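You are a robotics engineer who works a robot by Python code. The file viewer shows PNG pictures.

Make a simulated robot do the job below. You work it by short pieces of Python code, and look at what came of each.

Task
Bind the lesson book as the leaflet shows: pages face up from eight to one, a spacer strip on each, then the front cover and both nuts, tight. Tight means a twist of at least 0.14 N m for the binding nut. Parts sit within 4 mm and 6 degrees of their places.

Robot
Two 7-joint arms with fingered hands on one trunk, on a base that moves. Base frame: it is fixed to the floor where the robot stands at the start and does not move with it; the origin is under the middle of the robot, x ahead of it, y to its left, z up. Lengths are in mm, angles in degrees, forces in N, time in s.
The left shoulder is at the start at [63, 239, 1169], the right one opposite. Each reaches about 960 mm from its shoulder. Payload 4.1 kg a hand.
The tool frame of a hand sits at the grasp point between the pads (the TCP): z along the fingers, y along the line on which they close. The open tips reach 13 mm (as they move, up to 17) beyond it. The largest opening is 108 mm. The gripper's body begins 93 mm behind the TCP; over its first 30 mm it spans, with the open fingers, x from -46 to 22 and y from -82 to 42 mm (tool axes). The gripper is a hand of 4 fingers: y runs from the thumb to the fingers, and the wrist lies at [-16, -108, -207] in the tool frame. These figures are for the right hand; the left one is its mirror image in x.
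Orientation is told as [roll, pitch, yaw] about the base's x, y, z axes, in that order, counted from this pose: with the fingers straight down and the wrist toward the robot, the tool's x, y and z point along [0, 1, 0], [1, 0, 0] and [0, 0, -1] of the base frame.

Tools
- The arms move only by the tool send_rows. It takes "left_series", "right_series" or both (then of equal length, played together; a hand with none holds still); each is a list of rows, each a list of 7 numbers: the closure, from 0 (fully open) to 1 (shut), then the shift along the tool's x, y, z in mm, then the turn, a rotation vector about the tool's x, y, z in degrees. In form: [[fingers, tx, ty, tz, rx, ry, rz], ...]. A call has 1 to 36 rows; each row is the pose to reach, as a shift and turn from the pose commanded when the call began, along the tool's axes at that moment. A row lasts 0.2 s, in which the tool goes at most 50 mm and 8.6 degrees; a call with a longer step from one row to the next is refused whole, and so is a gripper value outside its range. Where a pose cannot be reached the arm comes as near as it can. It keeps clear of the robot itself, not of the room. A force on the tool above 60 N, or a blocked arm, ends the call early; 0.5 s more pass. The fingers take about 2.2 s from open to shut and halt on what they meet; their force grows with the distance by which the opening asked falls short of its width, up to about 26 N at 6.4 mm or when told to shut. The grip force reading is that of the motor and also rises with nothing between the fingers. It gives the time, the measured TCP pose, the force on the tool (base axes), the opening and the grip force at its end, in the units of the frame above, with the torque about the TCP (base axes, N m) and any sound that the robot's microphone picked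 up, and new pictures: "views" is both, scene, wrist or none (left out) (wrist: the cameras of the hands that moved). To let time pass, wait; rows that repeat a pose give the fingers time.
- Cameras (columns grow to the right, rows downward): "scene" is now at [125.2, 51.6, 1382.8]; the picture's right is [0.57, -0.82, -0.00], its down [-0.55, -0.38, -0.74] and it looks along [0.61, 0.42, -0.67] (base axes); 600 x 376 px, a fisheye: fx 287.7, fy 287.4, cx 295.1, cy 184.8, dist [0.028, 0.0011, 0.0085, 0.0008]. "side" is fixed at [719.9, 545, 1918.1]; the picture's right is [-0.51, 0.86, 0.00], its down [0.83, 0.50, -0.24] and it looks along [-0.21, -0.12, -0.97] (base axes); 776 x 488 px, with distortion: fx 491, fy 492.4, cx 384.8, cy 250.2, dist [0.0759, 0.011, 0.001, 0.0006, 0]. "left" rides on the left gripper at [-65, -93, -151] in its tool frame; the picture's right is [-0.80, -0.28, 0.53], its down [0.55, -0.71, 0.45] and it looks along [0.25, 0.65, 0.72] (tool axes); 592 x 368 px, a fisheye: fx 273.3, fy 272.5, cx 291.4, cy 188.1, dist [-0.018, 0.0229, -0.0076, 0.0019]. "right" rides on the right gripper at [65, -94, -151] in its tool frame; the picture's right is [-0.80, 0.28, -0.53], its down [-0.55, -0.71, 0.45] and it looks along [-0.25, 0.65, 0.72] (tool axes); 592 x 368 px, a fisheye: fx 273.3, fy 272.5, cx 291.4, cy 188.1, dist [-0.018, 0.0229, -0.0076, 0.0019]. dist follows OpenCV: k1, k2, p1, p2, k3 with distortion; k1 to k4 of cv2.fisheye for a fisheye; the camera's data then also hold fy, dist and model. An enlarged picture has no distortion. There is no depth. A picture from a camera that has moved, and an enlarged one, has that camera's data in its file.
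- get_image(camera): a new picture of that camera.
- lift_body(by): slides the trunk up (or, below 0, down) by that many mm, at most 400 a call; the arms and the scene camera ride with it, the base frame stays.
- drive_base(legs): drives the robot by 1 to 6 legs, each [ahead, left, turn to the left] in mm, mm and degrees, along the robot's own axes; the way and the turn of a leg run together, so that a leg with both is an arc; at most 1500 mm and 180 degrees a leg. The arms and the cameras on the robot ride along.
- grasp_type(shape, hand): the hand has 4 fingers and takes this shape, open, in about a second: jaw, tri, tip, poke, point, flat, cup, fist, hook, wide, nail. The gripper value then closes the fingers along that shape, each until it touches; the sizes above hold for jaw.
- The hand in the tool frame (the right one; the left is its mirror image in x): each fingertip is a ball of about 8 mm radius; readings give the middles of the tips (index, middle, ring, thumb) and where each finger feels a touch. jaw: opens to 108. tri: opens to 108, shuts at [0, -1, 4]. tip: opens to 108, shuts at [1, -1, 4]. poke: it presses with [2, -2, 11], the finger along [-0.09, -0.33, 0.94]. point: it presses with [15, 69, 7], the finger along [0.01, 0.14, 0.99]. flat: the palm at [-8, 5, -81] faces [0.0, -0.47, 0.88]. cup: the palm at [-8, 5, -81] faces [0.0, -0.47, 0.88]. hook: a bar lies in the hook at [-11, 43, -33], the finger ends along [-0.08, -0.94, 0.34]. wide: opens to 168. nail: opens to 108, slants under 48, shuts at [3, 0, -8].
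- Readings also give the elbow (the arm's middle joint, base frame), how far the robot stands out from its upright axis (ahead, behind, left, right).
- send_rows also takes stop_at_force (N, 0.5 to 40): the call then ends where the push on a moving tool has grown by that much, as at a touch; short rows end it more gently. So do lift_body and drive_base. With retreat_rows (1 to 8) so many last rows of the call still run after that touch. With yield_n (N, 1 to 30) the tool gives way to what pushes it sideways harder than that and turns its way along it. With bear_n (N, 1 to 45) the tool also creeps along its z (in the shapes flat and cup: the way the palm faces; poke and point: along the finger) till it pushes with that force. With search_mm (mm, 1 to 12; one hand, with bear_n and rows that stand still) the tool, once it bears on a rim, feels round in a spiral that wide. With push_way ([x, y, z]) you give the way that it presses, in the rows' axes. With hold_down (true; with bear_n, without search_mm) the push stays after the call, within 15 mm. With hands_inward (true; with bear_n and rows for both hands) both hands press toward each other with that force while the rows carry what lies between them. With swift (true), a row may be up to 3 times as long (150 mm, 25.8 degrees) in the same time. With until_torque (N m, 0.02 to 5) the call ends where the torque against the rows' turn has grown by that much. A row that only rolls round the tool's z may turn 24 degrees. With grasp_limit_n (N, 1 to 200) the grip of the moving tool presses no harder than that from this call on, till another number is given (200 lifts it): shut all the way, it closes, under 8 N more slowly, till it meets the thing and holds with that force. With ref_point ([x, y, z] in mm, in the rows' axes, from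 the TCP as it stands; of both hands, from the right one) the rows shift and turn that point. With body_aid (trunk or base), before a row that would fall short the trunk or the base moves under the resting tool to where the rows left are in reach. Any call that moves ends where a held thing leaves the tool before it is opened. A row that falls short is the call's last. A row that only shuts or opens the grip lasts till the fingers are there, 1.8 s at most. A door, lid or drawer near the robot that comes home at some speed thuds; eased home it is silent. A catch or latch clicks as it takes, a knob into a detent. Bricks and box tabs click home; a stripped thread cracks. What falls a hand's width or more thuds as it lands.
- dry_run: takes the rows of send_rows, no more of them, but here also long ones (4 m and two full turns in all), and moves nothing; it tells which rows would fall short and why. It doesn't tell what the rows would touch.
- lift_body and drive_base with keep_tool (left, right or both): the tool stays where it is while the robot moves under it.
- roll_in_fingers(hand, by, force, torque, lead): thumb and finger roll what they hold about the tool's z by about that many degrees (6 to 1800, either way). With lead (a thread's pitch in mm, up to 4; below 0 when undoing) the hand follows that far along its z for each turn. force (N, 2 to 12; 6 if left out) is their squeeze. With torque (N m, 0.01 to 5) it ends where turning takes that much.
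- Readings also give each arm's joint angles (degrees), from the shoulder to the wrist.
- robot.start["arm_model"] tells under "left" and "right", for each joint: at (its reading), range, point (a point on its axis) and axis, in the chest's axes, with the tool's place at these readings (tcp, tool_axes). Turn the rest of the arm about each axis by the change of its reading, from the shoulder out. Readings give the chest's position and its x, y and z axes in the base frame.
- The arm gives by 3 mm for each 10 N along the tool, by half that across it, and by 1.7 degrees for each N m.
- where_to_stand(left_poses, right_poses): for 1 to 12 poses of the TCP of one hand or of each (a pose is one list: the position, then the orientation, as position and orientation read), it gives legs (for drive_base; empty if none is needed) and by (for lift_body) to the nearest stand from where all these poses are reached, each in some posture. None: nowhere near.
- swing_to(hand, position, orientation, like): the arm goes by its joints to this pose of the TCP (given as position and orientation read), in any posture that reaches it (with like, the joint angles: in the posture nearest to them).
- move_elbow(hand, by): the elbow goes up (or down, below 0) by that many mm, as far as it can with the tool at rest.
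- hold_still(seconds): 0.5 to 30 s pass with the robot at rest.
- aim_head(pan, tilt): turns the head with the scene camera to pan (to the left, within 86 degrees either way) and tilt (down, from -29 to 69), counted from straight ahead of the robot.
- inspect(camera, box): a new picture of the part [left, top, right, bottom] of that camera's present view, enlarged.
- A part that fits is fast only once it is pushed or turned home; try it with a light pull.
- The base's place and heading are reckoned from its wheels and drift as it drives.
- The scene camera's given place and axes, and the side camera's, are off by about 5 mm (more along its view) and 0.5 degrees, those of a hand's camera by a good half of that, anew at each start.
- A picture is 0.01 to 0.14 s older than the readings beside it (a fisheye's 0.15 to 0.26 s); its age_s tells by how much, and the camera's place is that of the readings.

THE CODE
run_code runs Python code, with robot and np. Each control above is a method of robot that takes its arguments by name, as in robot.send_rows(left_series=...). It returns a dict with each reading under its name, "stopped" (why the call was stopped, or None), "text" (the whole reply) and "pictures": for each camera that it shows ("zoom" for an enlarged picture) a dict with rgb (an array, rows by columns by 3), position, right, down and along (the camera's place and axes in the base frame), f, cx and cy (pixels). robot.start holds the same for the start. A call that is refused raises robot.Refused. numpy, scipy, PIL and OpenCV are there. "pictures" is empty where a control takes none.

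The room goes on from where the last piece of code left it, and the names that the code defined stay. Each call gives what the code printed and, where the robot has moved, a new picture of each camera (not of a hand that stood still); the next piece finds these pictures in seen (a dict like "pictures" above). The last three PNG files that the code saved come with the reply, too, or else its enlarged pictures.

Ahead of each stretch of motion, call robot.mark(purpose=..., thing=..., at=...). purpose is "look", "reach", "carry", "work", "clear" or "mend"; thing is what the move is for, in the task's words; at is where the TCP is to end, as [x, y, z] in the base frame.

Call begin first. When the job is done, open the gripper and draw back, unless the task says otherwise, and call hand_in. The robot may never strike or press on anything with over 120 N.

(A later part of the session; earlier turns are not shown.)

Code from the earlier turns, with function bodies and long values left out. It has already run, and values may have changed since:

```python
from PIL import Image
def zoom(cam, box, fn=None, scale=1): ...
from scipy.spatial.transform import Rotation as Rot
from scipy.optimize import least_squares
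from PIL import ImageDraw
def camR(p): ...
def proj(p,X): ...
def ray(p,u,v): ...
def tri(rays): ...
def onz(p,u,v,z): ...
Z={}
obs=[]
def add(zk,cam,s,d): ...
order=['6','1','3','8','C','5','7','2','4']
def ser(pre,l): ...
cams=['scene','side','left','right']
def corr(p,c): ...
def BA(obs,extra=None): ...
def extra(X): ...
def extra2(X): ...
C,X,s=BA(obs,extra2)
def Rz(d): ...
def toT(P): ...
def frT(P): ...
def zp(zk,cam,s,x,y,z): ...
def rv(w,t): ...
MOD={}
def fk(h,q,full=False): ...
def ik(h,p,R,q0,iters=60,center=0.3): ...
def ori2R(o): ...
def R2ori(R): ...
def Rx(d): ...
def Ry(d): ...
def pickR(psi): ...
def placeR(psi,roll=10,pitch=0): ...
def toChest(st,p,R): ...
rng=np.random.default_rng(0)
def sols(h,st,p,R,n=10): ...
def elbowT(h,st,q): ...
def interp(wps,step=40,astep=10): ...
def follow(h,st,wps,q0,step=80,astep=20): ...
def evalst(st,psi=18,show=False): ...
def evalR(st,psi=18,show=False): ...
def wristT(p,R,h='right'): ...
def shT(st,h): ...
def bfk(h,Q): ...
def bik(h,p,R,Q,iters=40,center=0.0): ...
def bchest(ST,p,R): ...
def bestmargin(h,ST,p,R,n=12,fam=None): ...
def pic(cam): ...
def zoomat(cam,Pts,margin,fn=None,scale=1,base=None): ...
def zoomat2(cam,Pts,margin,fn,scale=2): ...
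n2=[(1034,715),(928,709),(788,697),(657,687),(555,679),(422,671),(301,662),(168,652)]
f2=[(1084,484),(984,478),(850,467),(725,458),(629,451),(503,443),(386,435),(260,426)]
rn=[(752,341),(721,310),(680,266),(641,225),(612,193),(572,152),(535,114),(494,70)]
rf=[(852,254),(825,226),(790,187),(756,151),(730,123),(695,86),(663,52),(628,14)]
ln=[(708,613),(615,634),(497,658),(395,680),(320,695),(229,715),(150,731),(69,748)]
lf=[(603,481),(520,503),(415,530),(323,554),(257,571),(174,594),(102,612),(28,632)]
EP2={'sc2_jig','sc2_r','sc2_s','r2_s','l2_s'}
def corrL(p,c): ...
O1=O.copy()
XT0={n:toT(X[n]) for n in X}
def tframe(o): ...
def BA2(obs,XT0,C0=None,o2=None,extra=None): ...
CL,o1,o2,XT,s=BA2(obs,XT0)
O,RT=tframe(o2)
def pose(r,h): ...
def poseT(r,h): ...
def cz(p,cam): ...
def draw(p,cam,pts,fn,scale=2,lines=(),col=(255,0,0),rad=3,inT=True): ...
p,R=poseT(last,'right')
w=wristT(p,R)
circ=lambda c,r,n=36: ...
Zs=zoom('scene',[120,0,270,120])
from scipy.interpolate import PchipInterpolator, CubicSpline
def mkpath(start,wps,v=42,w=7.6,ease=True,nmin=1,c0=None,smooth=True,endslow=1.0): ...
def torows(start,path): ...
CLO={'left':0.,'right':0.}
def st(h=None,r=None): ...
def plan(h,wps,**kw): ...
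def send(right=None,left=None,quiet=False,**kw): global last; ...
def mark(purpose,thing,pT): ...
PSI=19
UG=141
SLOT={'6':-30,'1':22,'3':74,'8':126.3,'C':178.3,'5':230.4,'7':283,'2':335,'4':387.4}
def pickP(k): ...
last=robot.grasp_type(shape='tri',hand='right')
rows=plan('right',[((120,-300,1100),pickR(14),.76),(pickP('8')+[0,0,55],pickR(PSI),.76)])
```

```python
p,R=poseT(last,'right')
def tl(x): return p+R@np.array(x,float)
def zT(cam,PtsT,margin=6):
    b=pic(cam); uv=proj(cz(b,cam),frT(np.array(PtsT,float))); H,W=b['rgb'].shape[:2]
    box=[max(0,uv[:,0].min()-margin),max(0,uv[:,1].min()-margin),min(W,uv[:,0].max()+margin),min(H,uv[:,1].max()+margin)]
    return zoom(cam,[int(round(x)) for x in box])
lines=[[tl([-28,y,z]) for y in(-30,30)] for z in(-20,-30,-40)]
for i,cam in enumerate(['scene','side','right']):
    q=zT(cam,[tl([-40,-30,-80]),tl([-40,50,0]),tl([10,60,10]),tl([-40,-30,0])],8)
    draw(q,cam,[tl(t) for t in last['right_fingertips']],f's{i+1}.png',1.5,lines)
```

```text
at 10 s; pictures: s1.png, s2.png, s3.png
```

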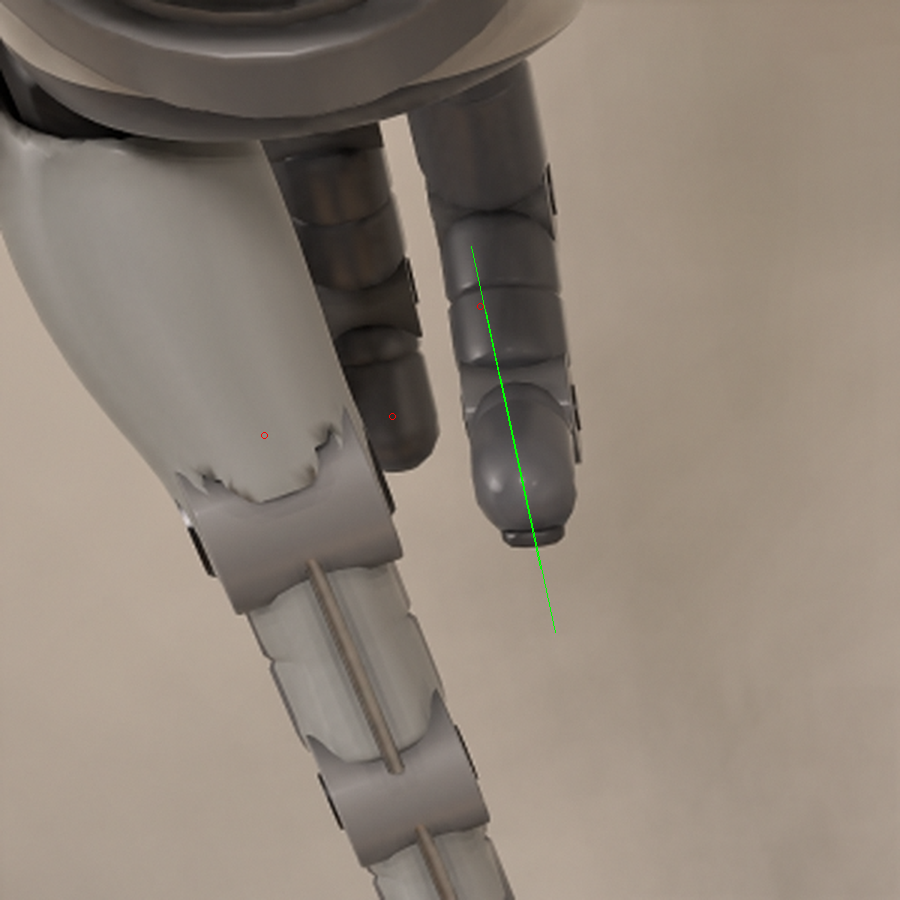

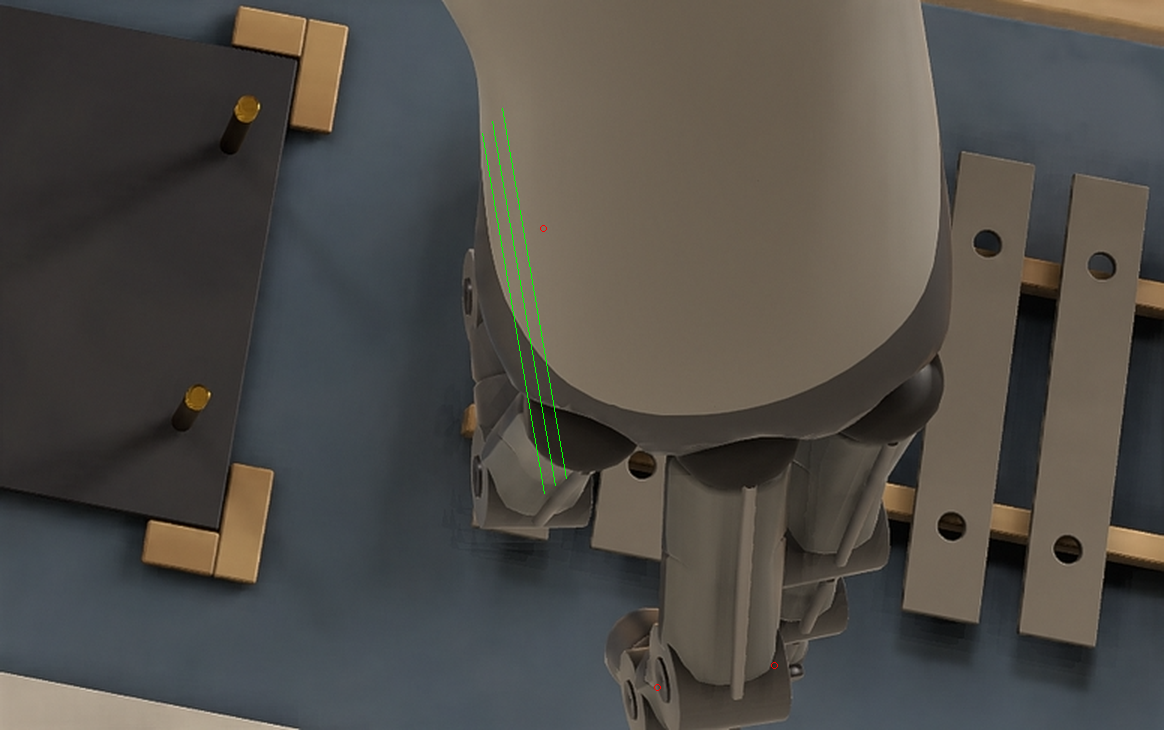

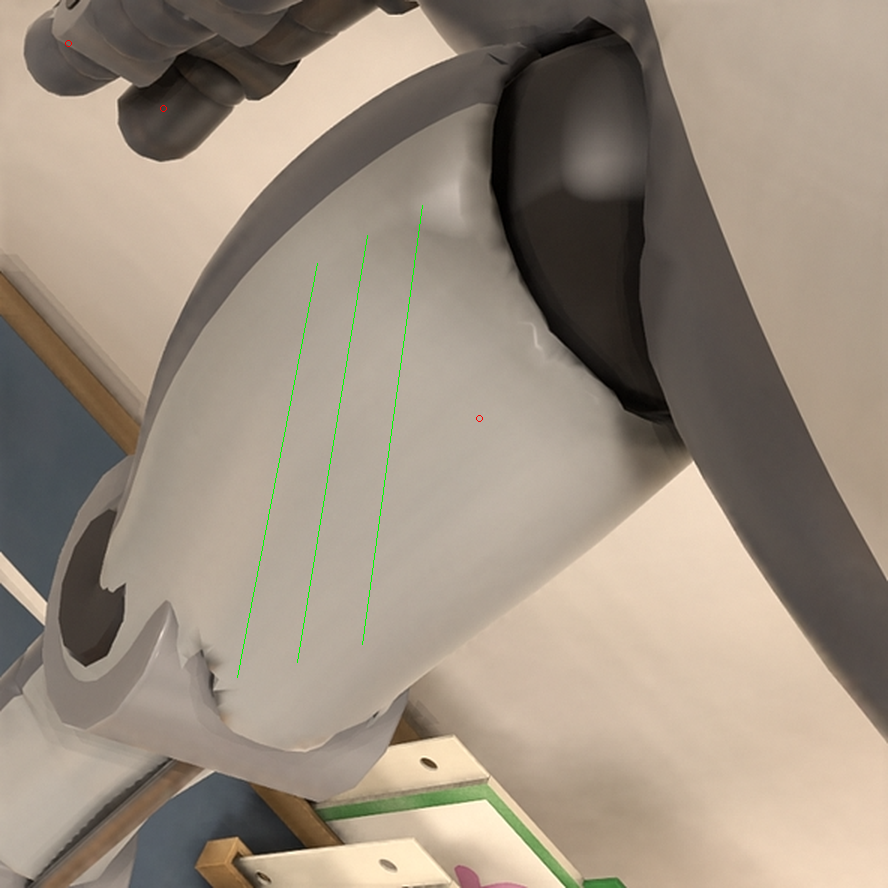

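```python
r=send(right=rows); print(r['text'])
p,R=poseT(last,'right')
lines=[[tl([-28,y,z]) for y in(-30,30)] for z in(-20,-30,-40)]
tips=[tl(t) for t in last['right_fingertips']]
for i,cam in enumerate(['scene','side']):
    q=zT(cam,[tl([-40,-30,-80]),tl([-40,50,0]),tl([10,60,10]),tl([-40,-30,0]),XT['TL8'],XT['TR8']],8)
    draw(q,cam,tips+[XT['H8'],XT['TR8']],f's{i+1}.png',1.5,lines)
q=zT('right',[XT['TL8'],XT['TR8'],XT['TL3'],XT['TL5'],p],12); Z['r3']=q
draw(q,'right',tips+[XT['H'+k] for k in order],'s3.png',2)
```

```text
right T [ 126.6 -417.6  975.2] ori [18.8 -0.2  0.2] open 26.2 gf 0.0 F [-0.1  0.   0.5] tq [-0.03  0.01  0.  ] q [  34.   99.  -73.  124. -162.   27.  -69.] tips [[8.4, 21.4, 3.2], [-9.5, 20.7, 4.6], [-27.4, -8.0, -59.9], [-1.0, -21.3, 3.3]] {}
t 14.1 stopped None chest z 1369.6 {}
time_s: 14.1
left_position: [157.7, 895.0, 1301.5]
left_orientation: [-0.1, 0.1, 38.1]
left_contact_force: [-0.7, 0.0, 0.1]
left_ft_torque: [0.03, 0.0, 0.0]
left_opening: 107.9
left_gripper_force: 0.0
left_shape: jaw
left_fingertips: [[-9.3, 61.2, 3.6], [10.2, 62.2, 3.9], [27.9, 61.7, 0.6], [7.7, -60.6, 1.9]]
left_joint angles: [-18.8, 82.5, 46.5, 136.2, 83.9, -84.6, 36.5]
left_elbow: [-230.5, 762.5, 1344.0]
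right_position: [728.0, 176.4, 975.2]
right_orientation: [18.8, -0.2, 19.7]
right_contact_force: [-0.1, 0.0, 0.5]
right_ft_torque: [-0.03, 0.0, 0.0]
right_opening: 26.2
right_gripper_force: 0.0
right_shape: tri
right_fingertips: [[8.4, 21.4, 3.2], [-9.5, 20.7, 4.6], [-27.4, -8.0, -59.9], [-1.0, -21.3, 3.3]]
right_joint angles: [33.9, 99.3, -73.1, 123.7, -161.8, 26.8, -68.9]
right_elbow: [613.4, -153.3, 1422.6]
right joints allow a turn about the tool's z of: [360.0, -120.0]
trunk travel left (down, up): [-876.0, 64.0]
robot x, y, heading: [122.7, 250.0, 38.2]
stands out: [508.0, 289.0, 693.0, 692.0]
chest position: [126.8, 249.9, 1369.6]
chest axes: [[0.7865, 0.6176, -0.0019], [-0.6176, 0.7865, 0.0001], [0.0016, 0.0012, 1.0]]
head pan, tilt: [-14.1, 58.1]
at 14 s; pictures: scene, right, side, s1.png, s2.png, s3.png
```

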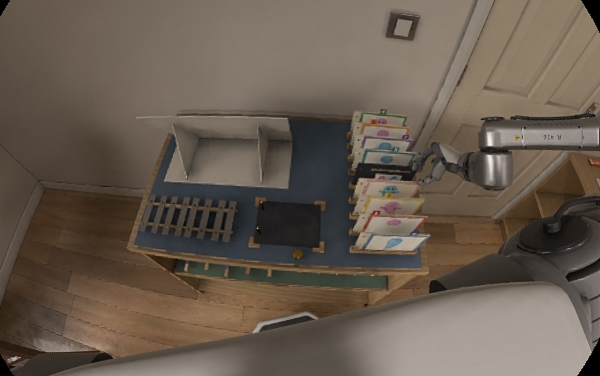

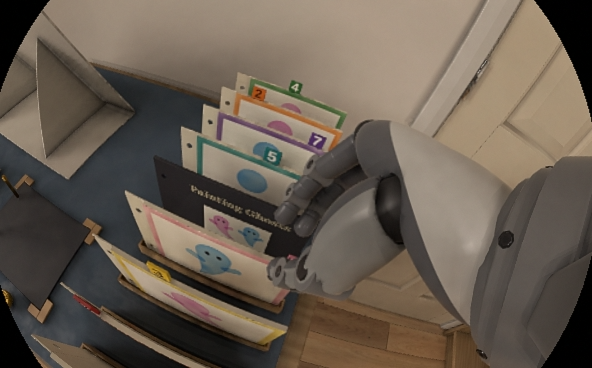

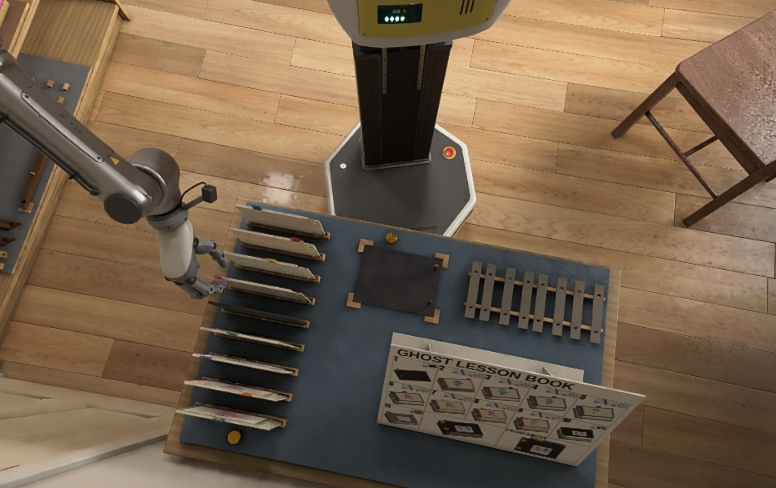

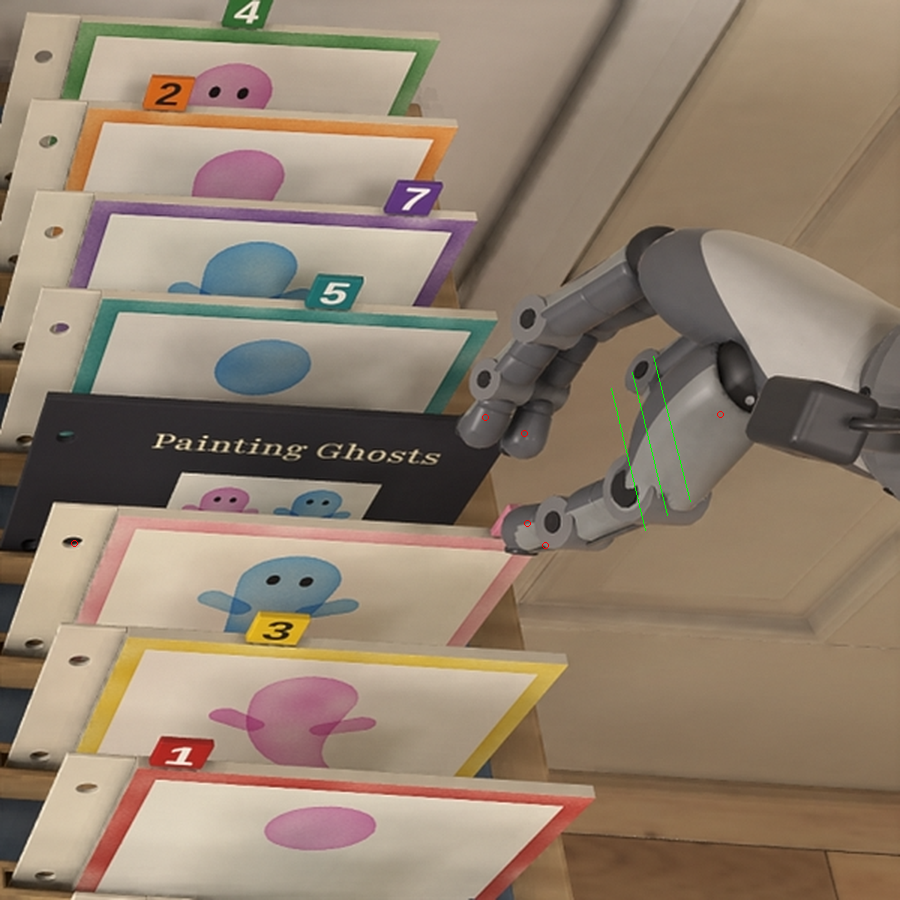

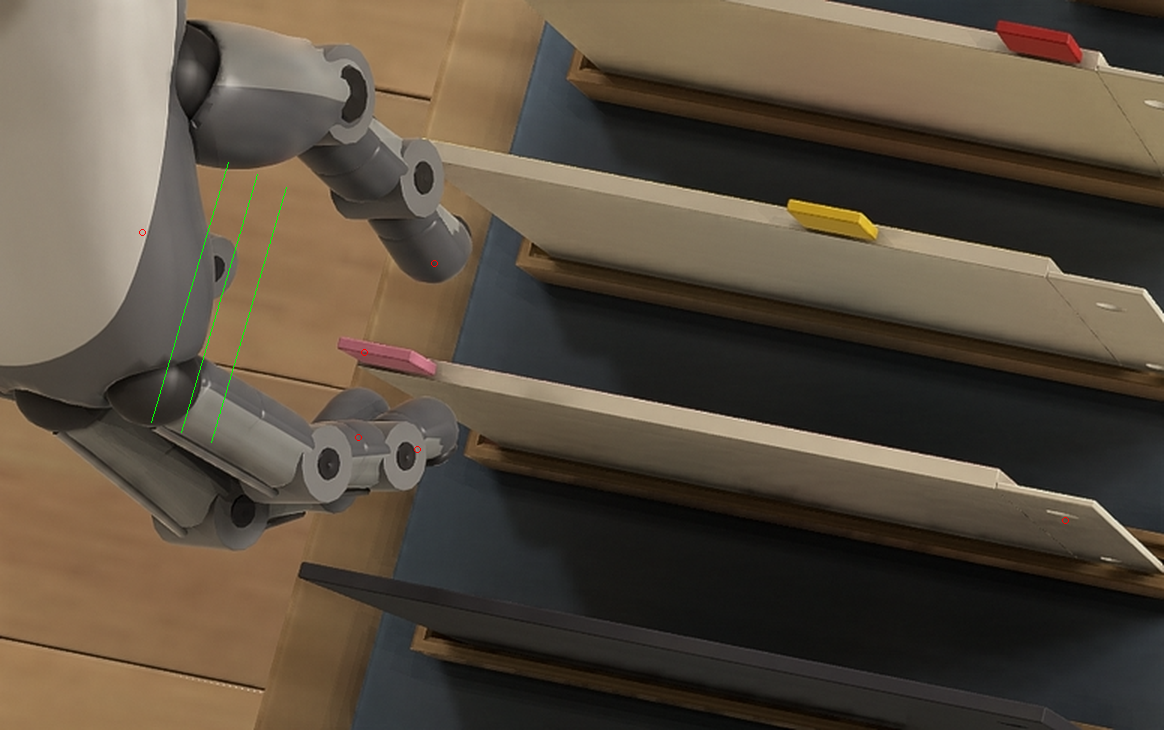

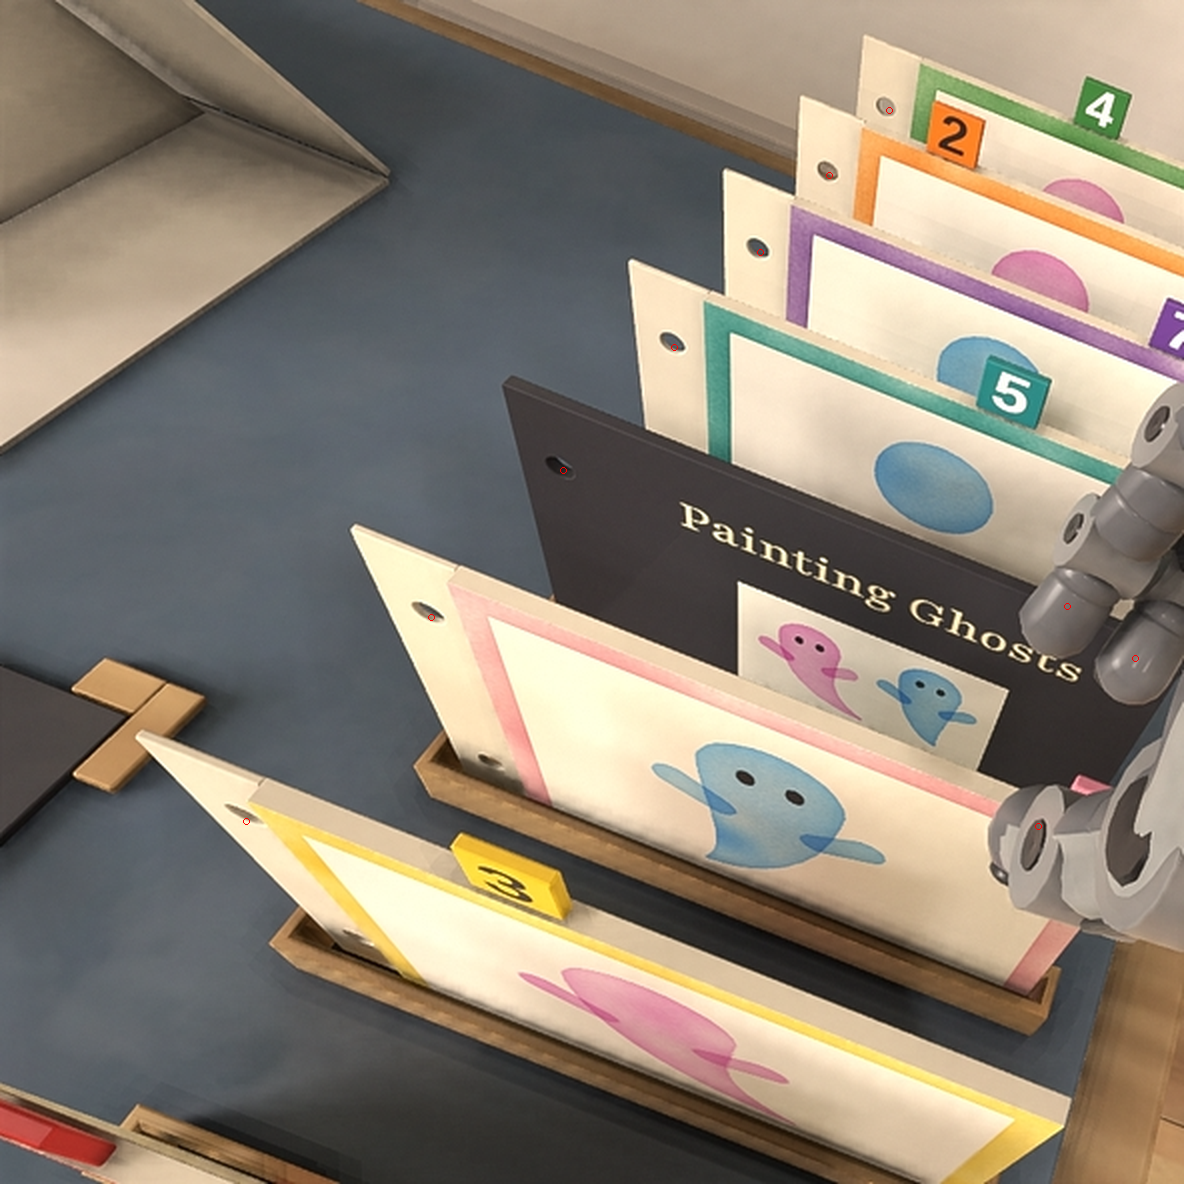

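```python
def cz(p,cam):
    q=corrL(p,CL[cam])
    if cam=='side':
        Oa,Ra=tframe(o1); M=RT@Ra.T; q['position']=M@(q['position']-Oa)+O
        for k in('right','down','along'): q[k]=M@q[k]
    return q
UG=142
rows=plan('right',[(pickP('8'),pickR(PSI),.78)],v=22)
rows+=[[1.0]+rows[-1][1:]]
r=send(right=rows); print([l for l in r['text'].split('\n') if 'right' in l or 'sound' in l])
p,R=poseT(last,'right'); tips=[tl(t) for t in last['right_fingertips']]
for i,cam in enumerate(['scene','side']):
    q=zT(cam,[tl([-40,-50,-80]),tl([-40,50,0]),XT['TL8'],XT['TR8']],8)
    draw(q,cam,tips+[XT['H8'],XT['TR8']],f's{i+1}.png',1.5)
```

```text
right T [ 126.2 -417.1  916.4] ori [19.4 -0.1 -0.3] open 0.3 gf 26.2 F [-0.6 -0.5 -0.2] tq [-0.04 -0.05 -0.14] q [  16.   90.  -57.  117. -165.   27.  -72.] tips [[13.5, 4.1, 4.5], [-9.1, 4.8, 4.7], [-26.9, -6.5, -66.5], [1.0, -10.7, 2.8]] {'right_touch': [[14.0, 0.3, 3.8], [-9.1, 0.2, 3.2], None, [1.5, -4.2, 2.8]]}
t 17.2 stopped None chest z 1371.5 {}
['right_position: [727.4, 176.7, 916.4]', 'right_orientation: [19.4, -0.1, 19.2]', 'right_contact_force: [-0.4, -0.7, -0.2]', 'right_ft_torque: [-0.02, -0.06, -0.14]', 'right_opening: 0.3', 'right_gripper_force: 26.2', 'right_shape: tri', 'right_fingertips: [[13.5, 4.1, 4.5], [-9.1, 4.8, 4.7], [-26.9, -6.5, -66.5], [1.0, -10.7, 2.8]]', 'right_touch: [[14.0, 0.3, 3.8], [-9.1, 0.2, 3.2], -, [1.5, -4.2, 2.8]]', 'right_joint angles: [15.6, 90.4, -57.1, 117.1, -165.4, 27.0, -72.3]', 'right_elbow: [606.9, -157.6, 1357.9]', "right joints allow a turn about the tool's z of: [340.0, -130.0]"]
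at 17 s; pictures: scene, right, side, s1.png, s2.png
```

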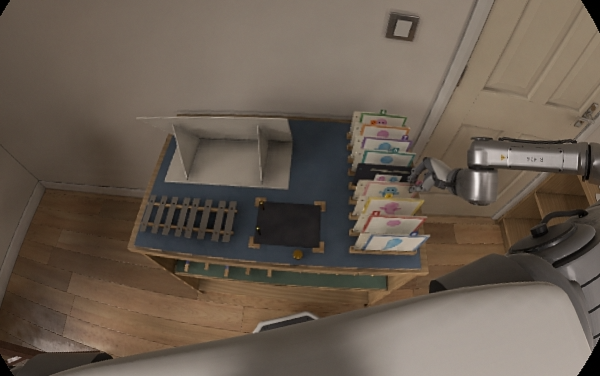

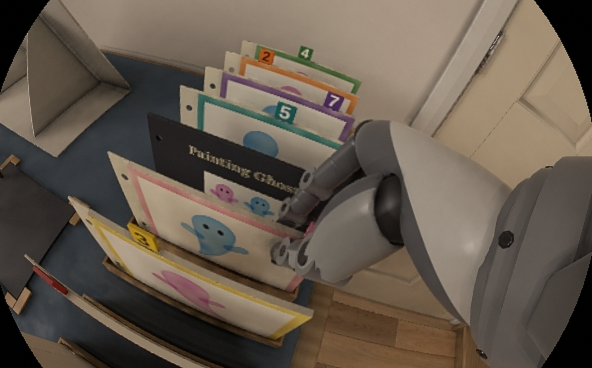

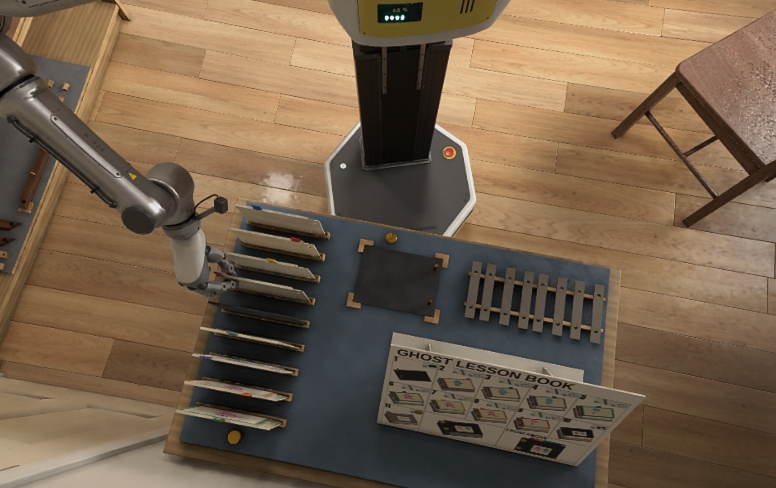

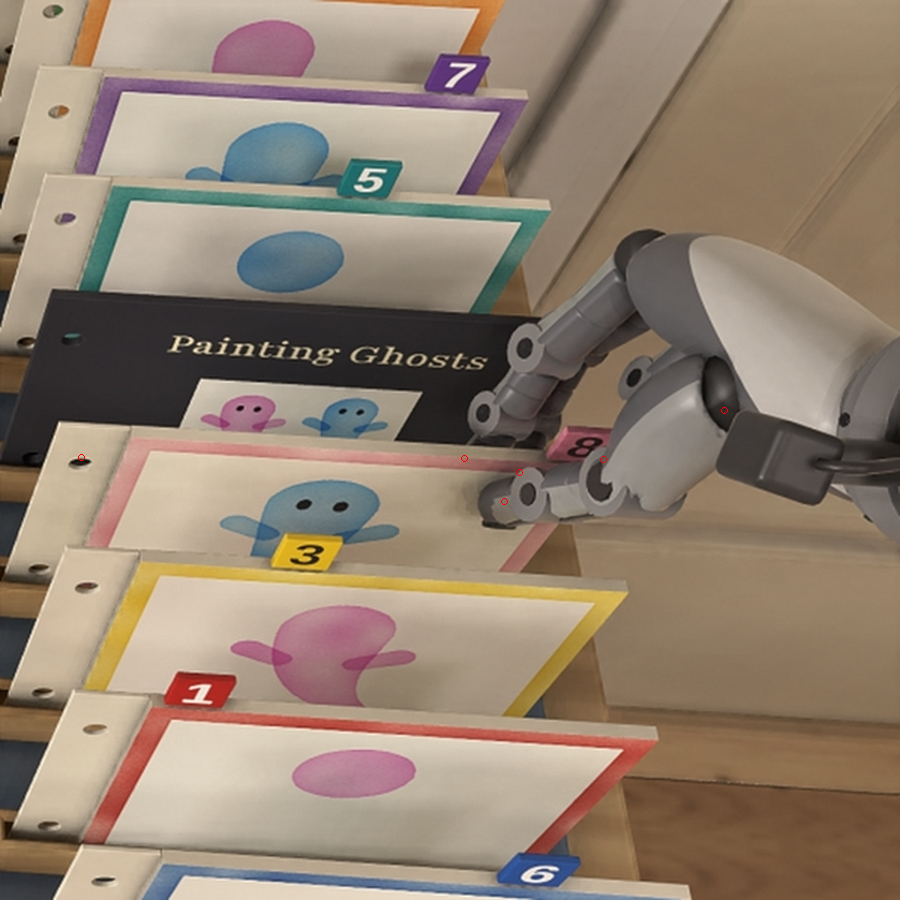

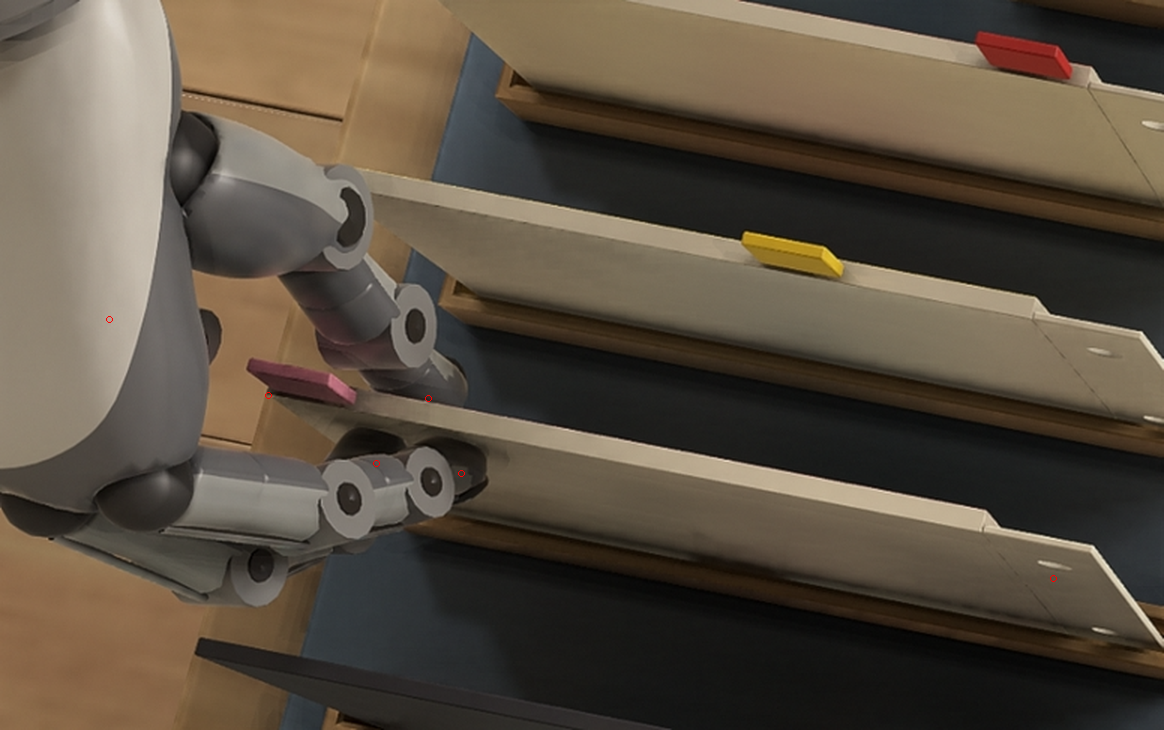

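```python
HS=np.array([(13,6,4,9),(-10,6,4,9),(1,-11,3,9),(10,18,-15,10),(-10,20,-15,11),(10,25,-35,11),(-10,33,-32,11),(-28,25,-45,11),(-28,5,-40,10),(10,28,-75,14),(-12,30,-78,14),(-35,25,-75,14),(3,-25,-12,11),(5,-45,-35,14),(5,-45,-70,20),(-12,0,-105,35),(-14,-30,-125,38),(-16,-60,-150,42),(-16,-80,-170,42),(68,-102,-160,21),(40,-95,-160,12),(-16,-108,-207,46)],float)
inrack=set(order)-{'8'}; nstack=0
def boxd(P,lo,hi):
    d=np.maximum(np.array(lo)-P,P-np.array(hi)); return np.linalg.norm(np.maximum(d,0),axis=1)+np.minimum(d.max(1),0)
TABU={k:(24+18*(int(k)-1),24+18*int(k)) for k in '12345678'}
def envd(P,skipslot=None):
    D={}
    D['table']=boxd(P,(-86,-492,700),(486,416,801))
    for k in inrack:
        D['pg'+k]=boxd(P,(SLOT[k]-2.5,-443,801),(SLOT[k]+2.5,-263,931.5))
        if k!='C': D['tab'+k]=boxd(P,(SLOT[k]-2.5,-274.7-TABU[k][1],931),(SLOT[k]+2.5,-274.7-TABU[k][0],948))
    for k in order:
        if k!=skipslot: D['slot'+k]=boxd(P,(SLOT[k]-8,-449,801),(SLOT[k]+8,-257,820))
    e=np.array([199-350.6,0,1067.5-805]); L=np.linalg.norm(e); e/=L; n=np.array([e[2],0,-e[0]])
    Q=P-[350.6,0,805]; D['leaf']=boxd(np.c_[Q@e,Q[:,1],Q@n],(0,-68,-3),(L,353,3))
    D['leafbase']=boxd(P,(157,-68,801),(351,353,805)); D['strut']=boxd(P,(160,10,801),(260,275,1010))
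    D['stack']=boxd(P,(-41,-183,801),(121,28,805)); D['stack2']=boxd(P,(-25,-168,801),(105,12,805+5*nstack))
    D['posts']=np.minimum(boxd(P,(-3,-3,801),(3,3,859)),boxd(P,(77,-3,801),(83,3,859)))
    D['wall']=492-P[:,0]
    return D
def chestT(r=None):
    r=r or last; return toT(r['chest position']),RT.T@np.array(r['chest axes']).T
def armsph(h,q,ch):
    p,R,P,A=fk(h,q,True); w=P[5]; f=w+A[5]*((P[4]-w)@A[5]); s=np.sign((P[4]-w)@A[5])
    S=[(*(w-s*A[5]*15),46),(*(w+s*A[5]*30),46),(*(w+s*A[5]*66),42)]+[(*(f+(P[4]-f)*t),42) for t in np.linspace(.15,1,6)]+[(*P[3],70)]
    S=np.array(S); S[:,:3]=S[:,:3]@ch[1].T+ch[0]; return S
def pagepts(u=None):  # tool frame, from the nominal pick
    u=UG if u is None else u
    g=np.array([(-0.,uu,zz) for uu in np.linspace(-26,u+12,10) for zz in np.linspace(-116,14,8)]); return g@pickR(PSI)+[0,-2,0]
def check(h,path,held=None,skipslot=None,q0=None,verbose=True):
    ch=chestT(); q=np.array(last[h+'_joint angles'] if q0 is None else q0); out=[]
    hs=HS.copy()
    if h=='left': hs[:,0]*=-1
    for i,(p,R,c) in enumerate(path):
        q,err,mg=ik(h,ch[1].T@(p-ch[0]),ch[1].T@R,q,iters=14,center=.1)
        S=np.r_[np.c_[hs[:,:3]@R.T+p,hs[:,3]],armsph(h,q,ch)]
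        D=envd(S[:,:3]); a=min(((v-S[:,3]).min(),k,int((v-S[:,3]).argmin())) for k,v in D.items())
        b=(99,'')
        if held is not None:
            D=envd(held@R.T+p,skipslot); b=min((v.min()-2.5,k) for k,v in D.items())
        if verbose: print(i,p.round(),q.round(),'err',round(err,1),'hand',round(a[0]),a[1:],'held',round(b[0]),b[1])
    return q
def carR(th,roll=0,psi=None): return Rx(-roll)@Ry(th)@pickR(PSI if psi is None else psi)
hover=np.array([90,-140,897.])
wps=[((126.2,-417,948),carR(0),1),((135,-330,985),carR(12),1),((132,-235,995),carR(30),1),((102,-172,950),carR(75,5),1),(hover,carR(90,10),1)]
s0=poseT(last,'right'); path=mkpath(s0,wps,c0=1)
check('right',path,pagepts(),'8')
rows=torows(s0,path); print(robot.dry_run(right_series=rows)['text'])
```

```text
0 [ 126. -417.  936.] [  13.   92.  -51.  118. -159.   27.  -79.] err 0.0 hand 19 ('pg3', 12) held 17 table
1 [ 128. -403.  964.] [  15.   94.  -51.  119. -147.   28.  -86.] err 0.0 hand 39 ('pgC', 4) held 43 pg3
2 [ 133. -366.  977.] [  23.   91.  -53.  118. -133.   34.  -96.] err 0.0 hand 45 ('pgC', 1) held 38 pg3
3 [ 135. -328.  985.] [  30.   87.  -55.  116. -123.   41. -102.] err 0.0 hand 49 ('pgC', 1) held 29 pg3
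4 [ 134. -288.  991.] [  35.   81.  -57.  113. -116.   48. -105.] err 0.0 hand 54 ('pgC', 1) held 17 pg3
5 [ 133. -251.  994.] [  40.   75.  -58.  109. -109.   55. -107.] err 0.0 hand 56 ('pgC', 4) held 2 pg3
6 [ 131. -229.  995.] [  44.   71.  -60.  104. -101.   59. -110.] err 0.0 hand 57 ('pgC', 4) held 6 pg3
7 [ 128. -216.  992.] [  46.   68.  -62.   98.  -94.   63. -113.] err 0.0 hand 56 ('pgC', 6) held 19 pg3
8 [ 124. -206.  987.] [  47.   65.  -64.   93.  -88.   67. -116.] err 0.0 hand 52 ('pgC', 6) held 29 pg3
9 [ 119. -198.  980.] [  48.   61.  -65.   87.  -83.   71. -119.] err 0.0 hand 46 ('pgC', 7) held 35 pg1
10 [ 113. -191.  972.] [  48.   58.  -67.   81.  -78.   75. -121.] err 0.0 hand 38 ('pgC', 11) held 42 pg1
11 [ 107. -182.  961.] [  49.   54.  -69.   74.  -74.   79. -123.] err 0.0 hand 26 ('pgC', 11) held 50 pg1
12 [ 102. -171.  949.] [  50.   49.  -72.   67.  -70.   83. -125.] err 0.0 hand 24 ('pgC', 11) held 50 strut
13 [  96. -158.  929.] [  50.   43.  -74.   58.  -67.   88. -126.] err 0.0 hand 30 ('pgC', 15) held 38 posts
14 [  92. -146.  908.] [  50.   38.  -77.   49.  -64.   91. -128.] err 0.0 hand 32 ('pg7', 24) held 21 posts
15 [  90. -140.  897.] [  50.   34.  -79.   43.  -62.   93. -130.] err 0.0 hand 14 ('pg7', 24) held 14 posts
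every row is in reach
right fingertips at the last pose, as now bent (base frame): [[595.0, 439.0, 889.0], [596.0, 416.0, 892.0], [665.0, 401.0, 911.0], [596.0, 428.0, 905.0]]
at 17 s; pictures: scene, side
```

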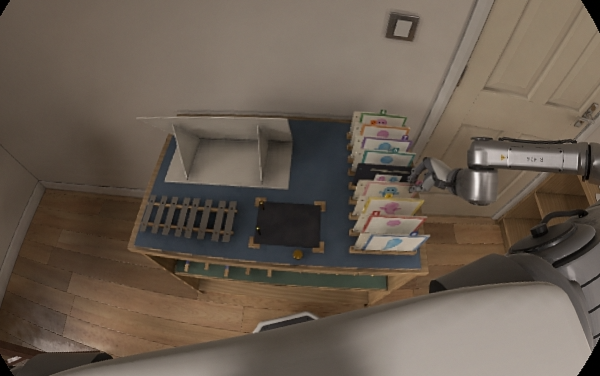

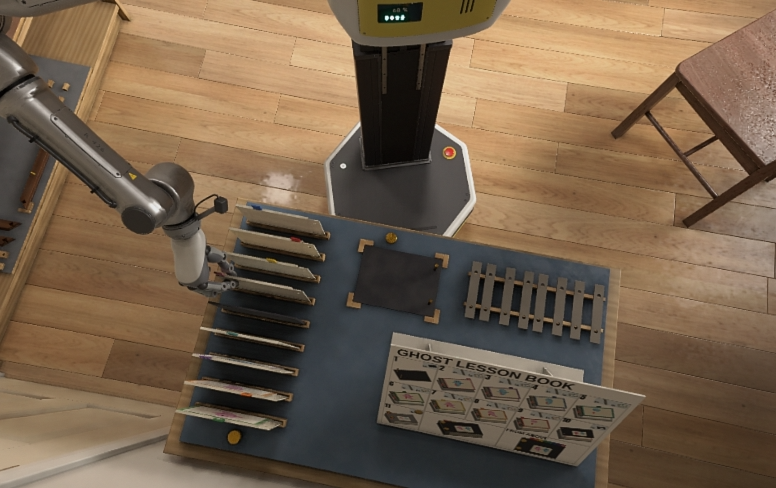

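```python
def manifold(h,p,R,n=400,ch=None):
    ch=ch or chestT(); lo,hi=MOD[h]['rng'].T
    Q=lo+(hi-lo)*rng.uniform(.05,.95,(n,7))
    Q,err,mg=bik(h,np.tile(ch[1].T@(np.array(p)-ch[0]),(n,1)),np.tile(ch[1].T@R,(n,1,1)),Q,50)
    return Q[err<1],mg[err<1]
def clr(h,p,R,q,ch=None):
    ch=ch or chestT(); hs=HS.copy()
    if h=='left': hs[:,0]*=-1
    S=np.r_[np.c_[hs[:,:3]@R.T+p,hs[:,3]],armsph(h,q,ch)]
    D=envd(S[:,:3]); L=sorted(((v-S[:,3]).min(),k,int((v-S[:,3]).argmin())) for k,v in D.items())
    g=lambda pre:min([(round(x[0]),x[2]) for x in L if x[1].startswith(pre)]or[(99,0)])
    return dict(rack=min(g('pg'),g('tab')),leaf=g('leaf'),table=min(g('table'),g('stack')),wall=g('wall')[0]),S[-1,:3].round()
pl=np.array([90,-140,862.]); Rp=carR(90,10)
Q,mg=manifold('right',pl,Rp)
for fam in(1,-1):
    idx=[i for i in np.argsort(Q[:,2]) if Q[i,5]*fam>0]; lastq=None
    for i in idx:
        if lastq is not None and np.abs(Q[i]-lastq).max()<14: continue
        lastq=Q[i]; print(Q[i].round(),round(mg[i]),*clr('right',pl,Rp,Q[i]))
```

```text
[  69.   26. -147.   45.    1.   77. -152.] 0 {'rack': (-4, 24), 'leaf': (21, 19), 'table': (17, 6), 'wall': 165} [  97. -319. 1242.]
[  63.   29. -130.   41.  -16.   80. -146.] 17 {'rack': (-9, 24), 'leaf': (21, 19), 'table': (17, 6), 'wall': 164} [  88. -343. 1221.]
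[  59.   31. -116.   38.  -30.   83. -142.] 30 {'rack': (-13, 24), 'leaf': (21, 19), 'table': (17, 6), 'wall': 163} [  79. -356. 1203.]
[  55.   31. -101.   35.  -44.   87. -138.] 28 {'rack': (-15, 24), 'leaf': (21, 19), 'table': (17, 6), 'wall': 161} [  69. -364. 1184.]
[  51.   30.  -86.   34.  -57.   92. -136.] 23 {'rack': (-17, 24), 'leaf': (21, 19), 'table': (17, 6), 'wall': 159} [  58. -368. 1167.]
[  47.   29.  -71.   32.  -71.   96. -135.] 19 {'rack': (-17, 24), 'leaf': (21, 19), 'table': (17, 6), 'wall': 158} [  47. -368. 1152.]
[  44.   27.  -57.   32.  -84.  100. -134.] 15 {'rack': (-18, 24), 'leaf': (21, 19), 'table': (17, 6), 'wall': 157} [  37. -366. 1138.]
[  41.   24.  -42.   32.  -98.  104. -134.] 11 {'rack': (-18, 24), 'leaf': (21, 19), 'table': (17, 6), 'wall': 158} [  26. -362. 1125.]
[  39.   21.  -27.   32. -113.  109. -135.] 6 {'rack': (-17, 24), 'leaf': (21, 19), 'table': (17, 6), 'wall': 158} [  15. -355. 1113.]
[  71.   24. -126.   48.  164.  -76.   46.] 0 {'rack': (19, 22), 'leaf': (21, 19), 'table': (17, 6), 'wall': 163} [  99. -289. 1257.]
[  67.   29. -111.   52.  149.  -77.   53.] 15 {'rack': (19, 22), 'leaf': (21, 19), 'table': (17, 6), 'wall': 162} [  98. -323. 1245.]
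[ 61.  32. -97.  55. 135. -80.  60.] 29 {'rack': (19, 22), 'leaf': (21, 19), 'table': (17, 6), 'wall': 161} [  90. -353. 1225.]
[ 54.  33. -80.  58. 120. -86.  66.] 29 {'rack': (20, 22), 'leaf': (21, 19), 'table': (17, 6), 'wall': 160} [  73. -377. 1194.]
[ 47.  32. -64.  59. 107. -94.  70.] 21 {'rack': (20, 22), 'leaf': (21, 19), 'table': (17, 6), 'wall': 159} [  52. -388. 1162.]
[  40.   27.  -46.   60.   91. -104.   72.] 11 {'rack': (20, 22), 'leaf': (21, 19), 'table': (17, 6), 'wall': 159} [  22. -382. 1122.]
[  35.   20.  -29.   59.   75. -113.   70.] 2 {'rack': (20, 22), 'leaf': (21, 19), 'table': (17, 6), 'wall': 159} [  -6. -358. 1092.]
[  54.  -10.   77.   35.  -45. -115.   26.] 0 {'rack': (21, 6), 'leaf': (21, 19), 'table': (17, 6), 'wall': 164} [ -10. -175. 1145.]
[  59.   -9.   96.   33.  -62. -110.   23.] 5 {'rack': (21, 6), 'leaf': (21, 19), 'table': (17, 6), 'wall': 163} [   3. -170. 1164.]
[  64.   -8.  113.   32.  -77. -105.   22.] 10 {'rack': (21, 6), 'leaf': (21, 19), 'table': (17, 6), 'wall': 163} [  15. -170. 1180.]
[  67.   -5.  131.   32.  -94. -100.   22.] 15 {'rack': (21, 6), 'leaf': (21, 19), 'table': (17, 6), 'wall': 163} [  28. -172. 1196.]
[  70.   -2.  147.   32. -108.  -96.   22.] 0 {'rack': (21, 6), 'leaf': (21, 19), 'table': (17, 6), 'wall': 163} [  39. -177. 1210.]
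at 17 s; pictures: none, as the robot has not moved
```

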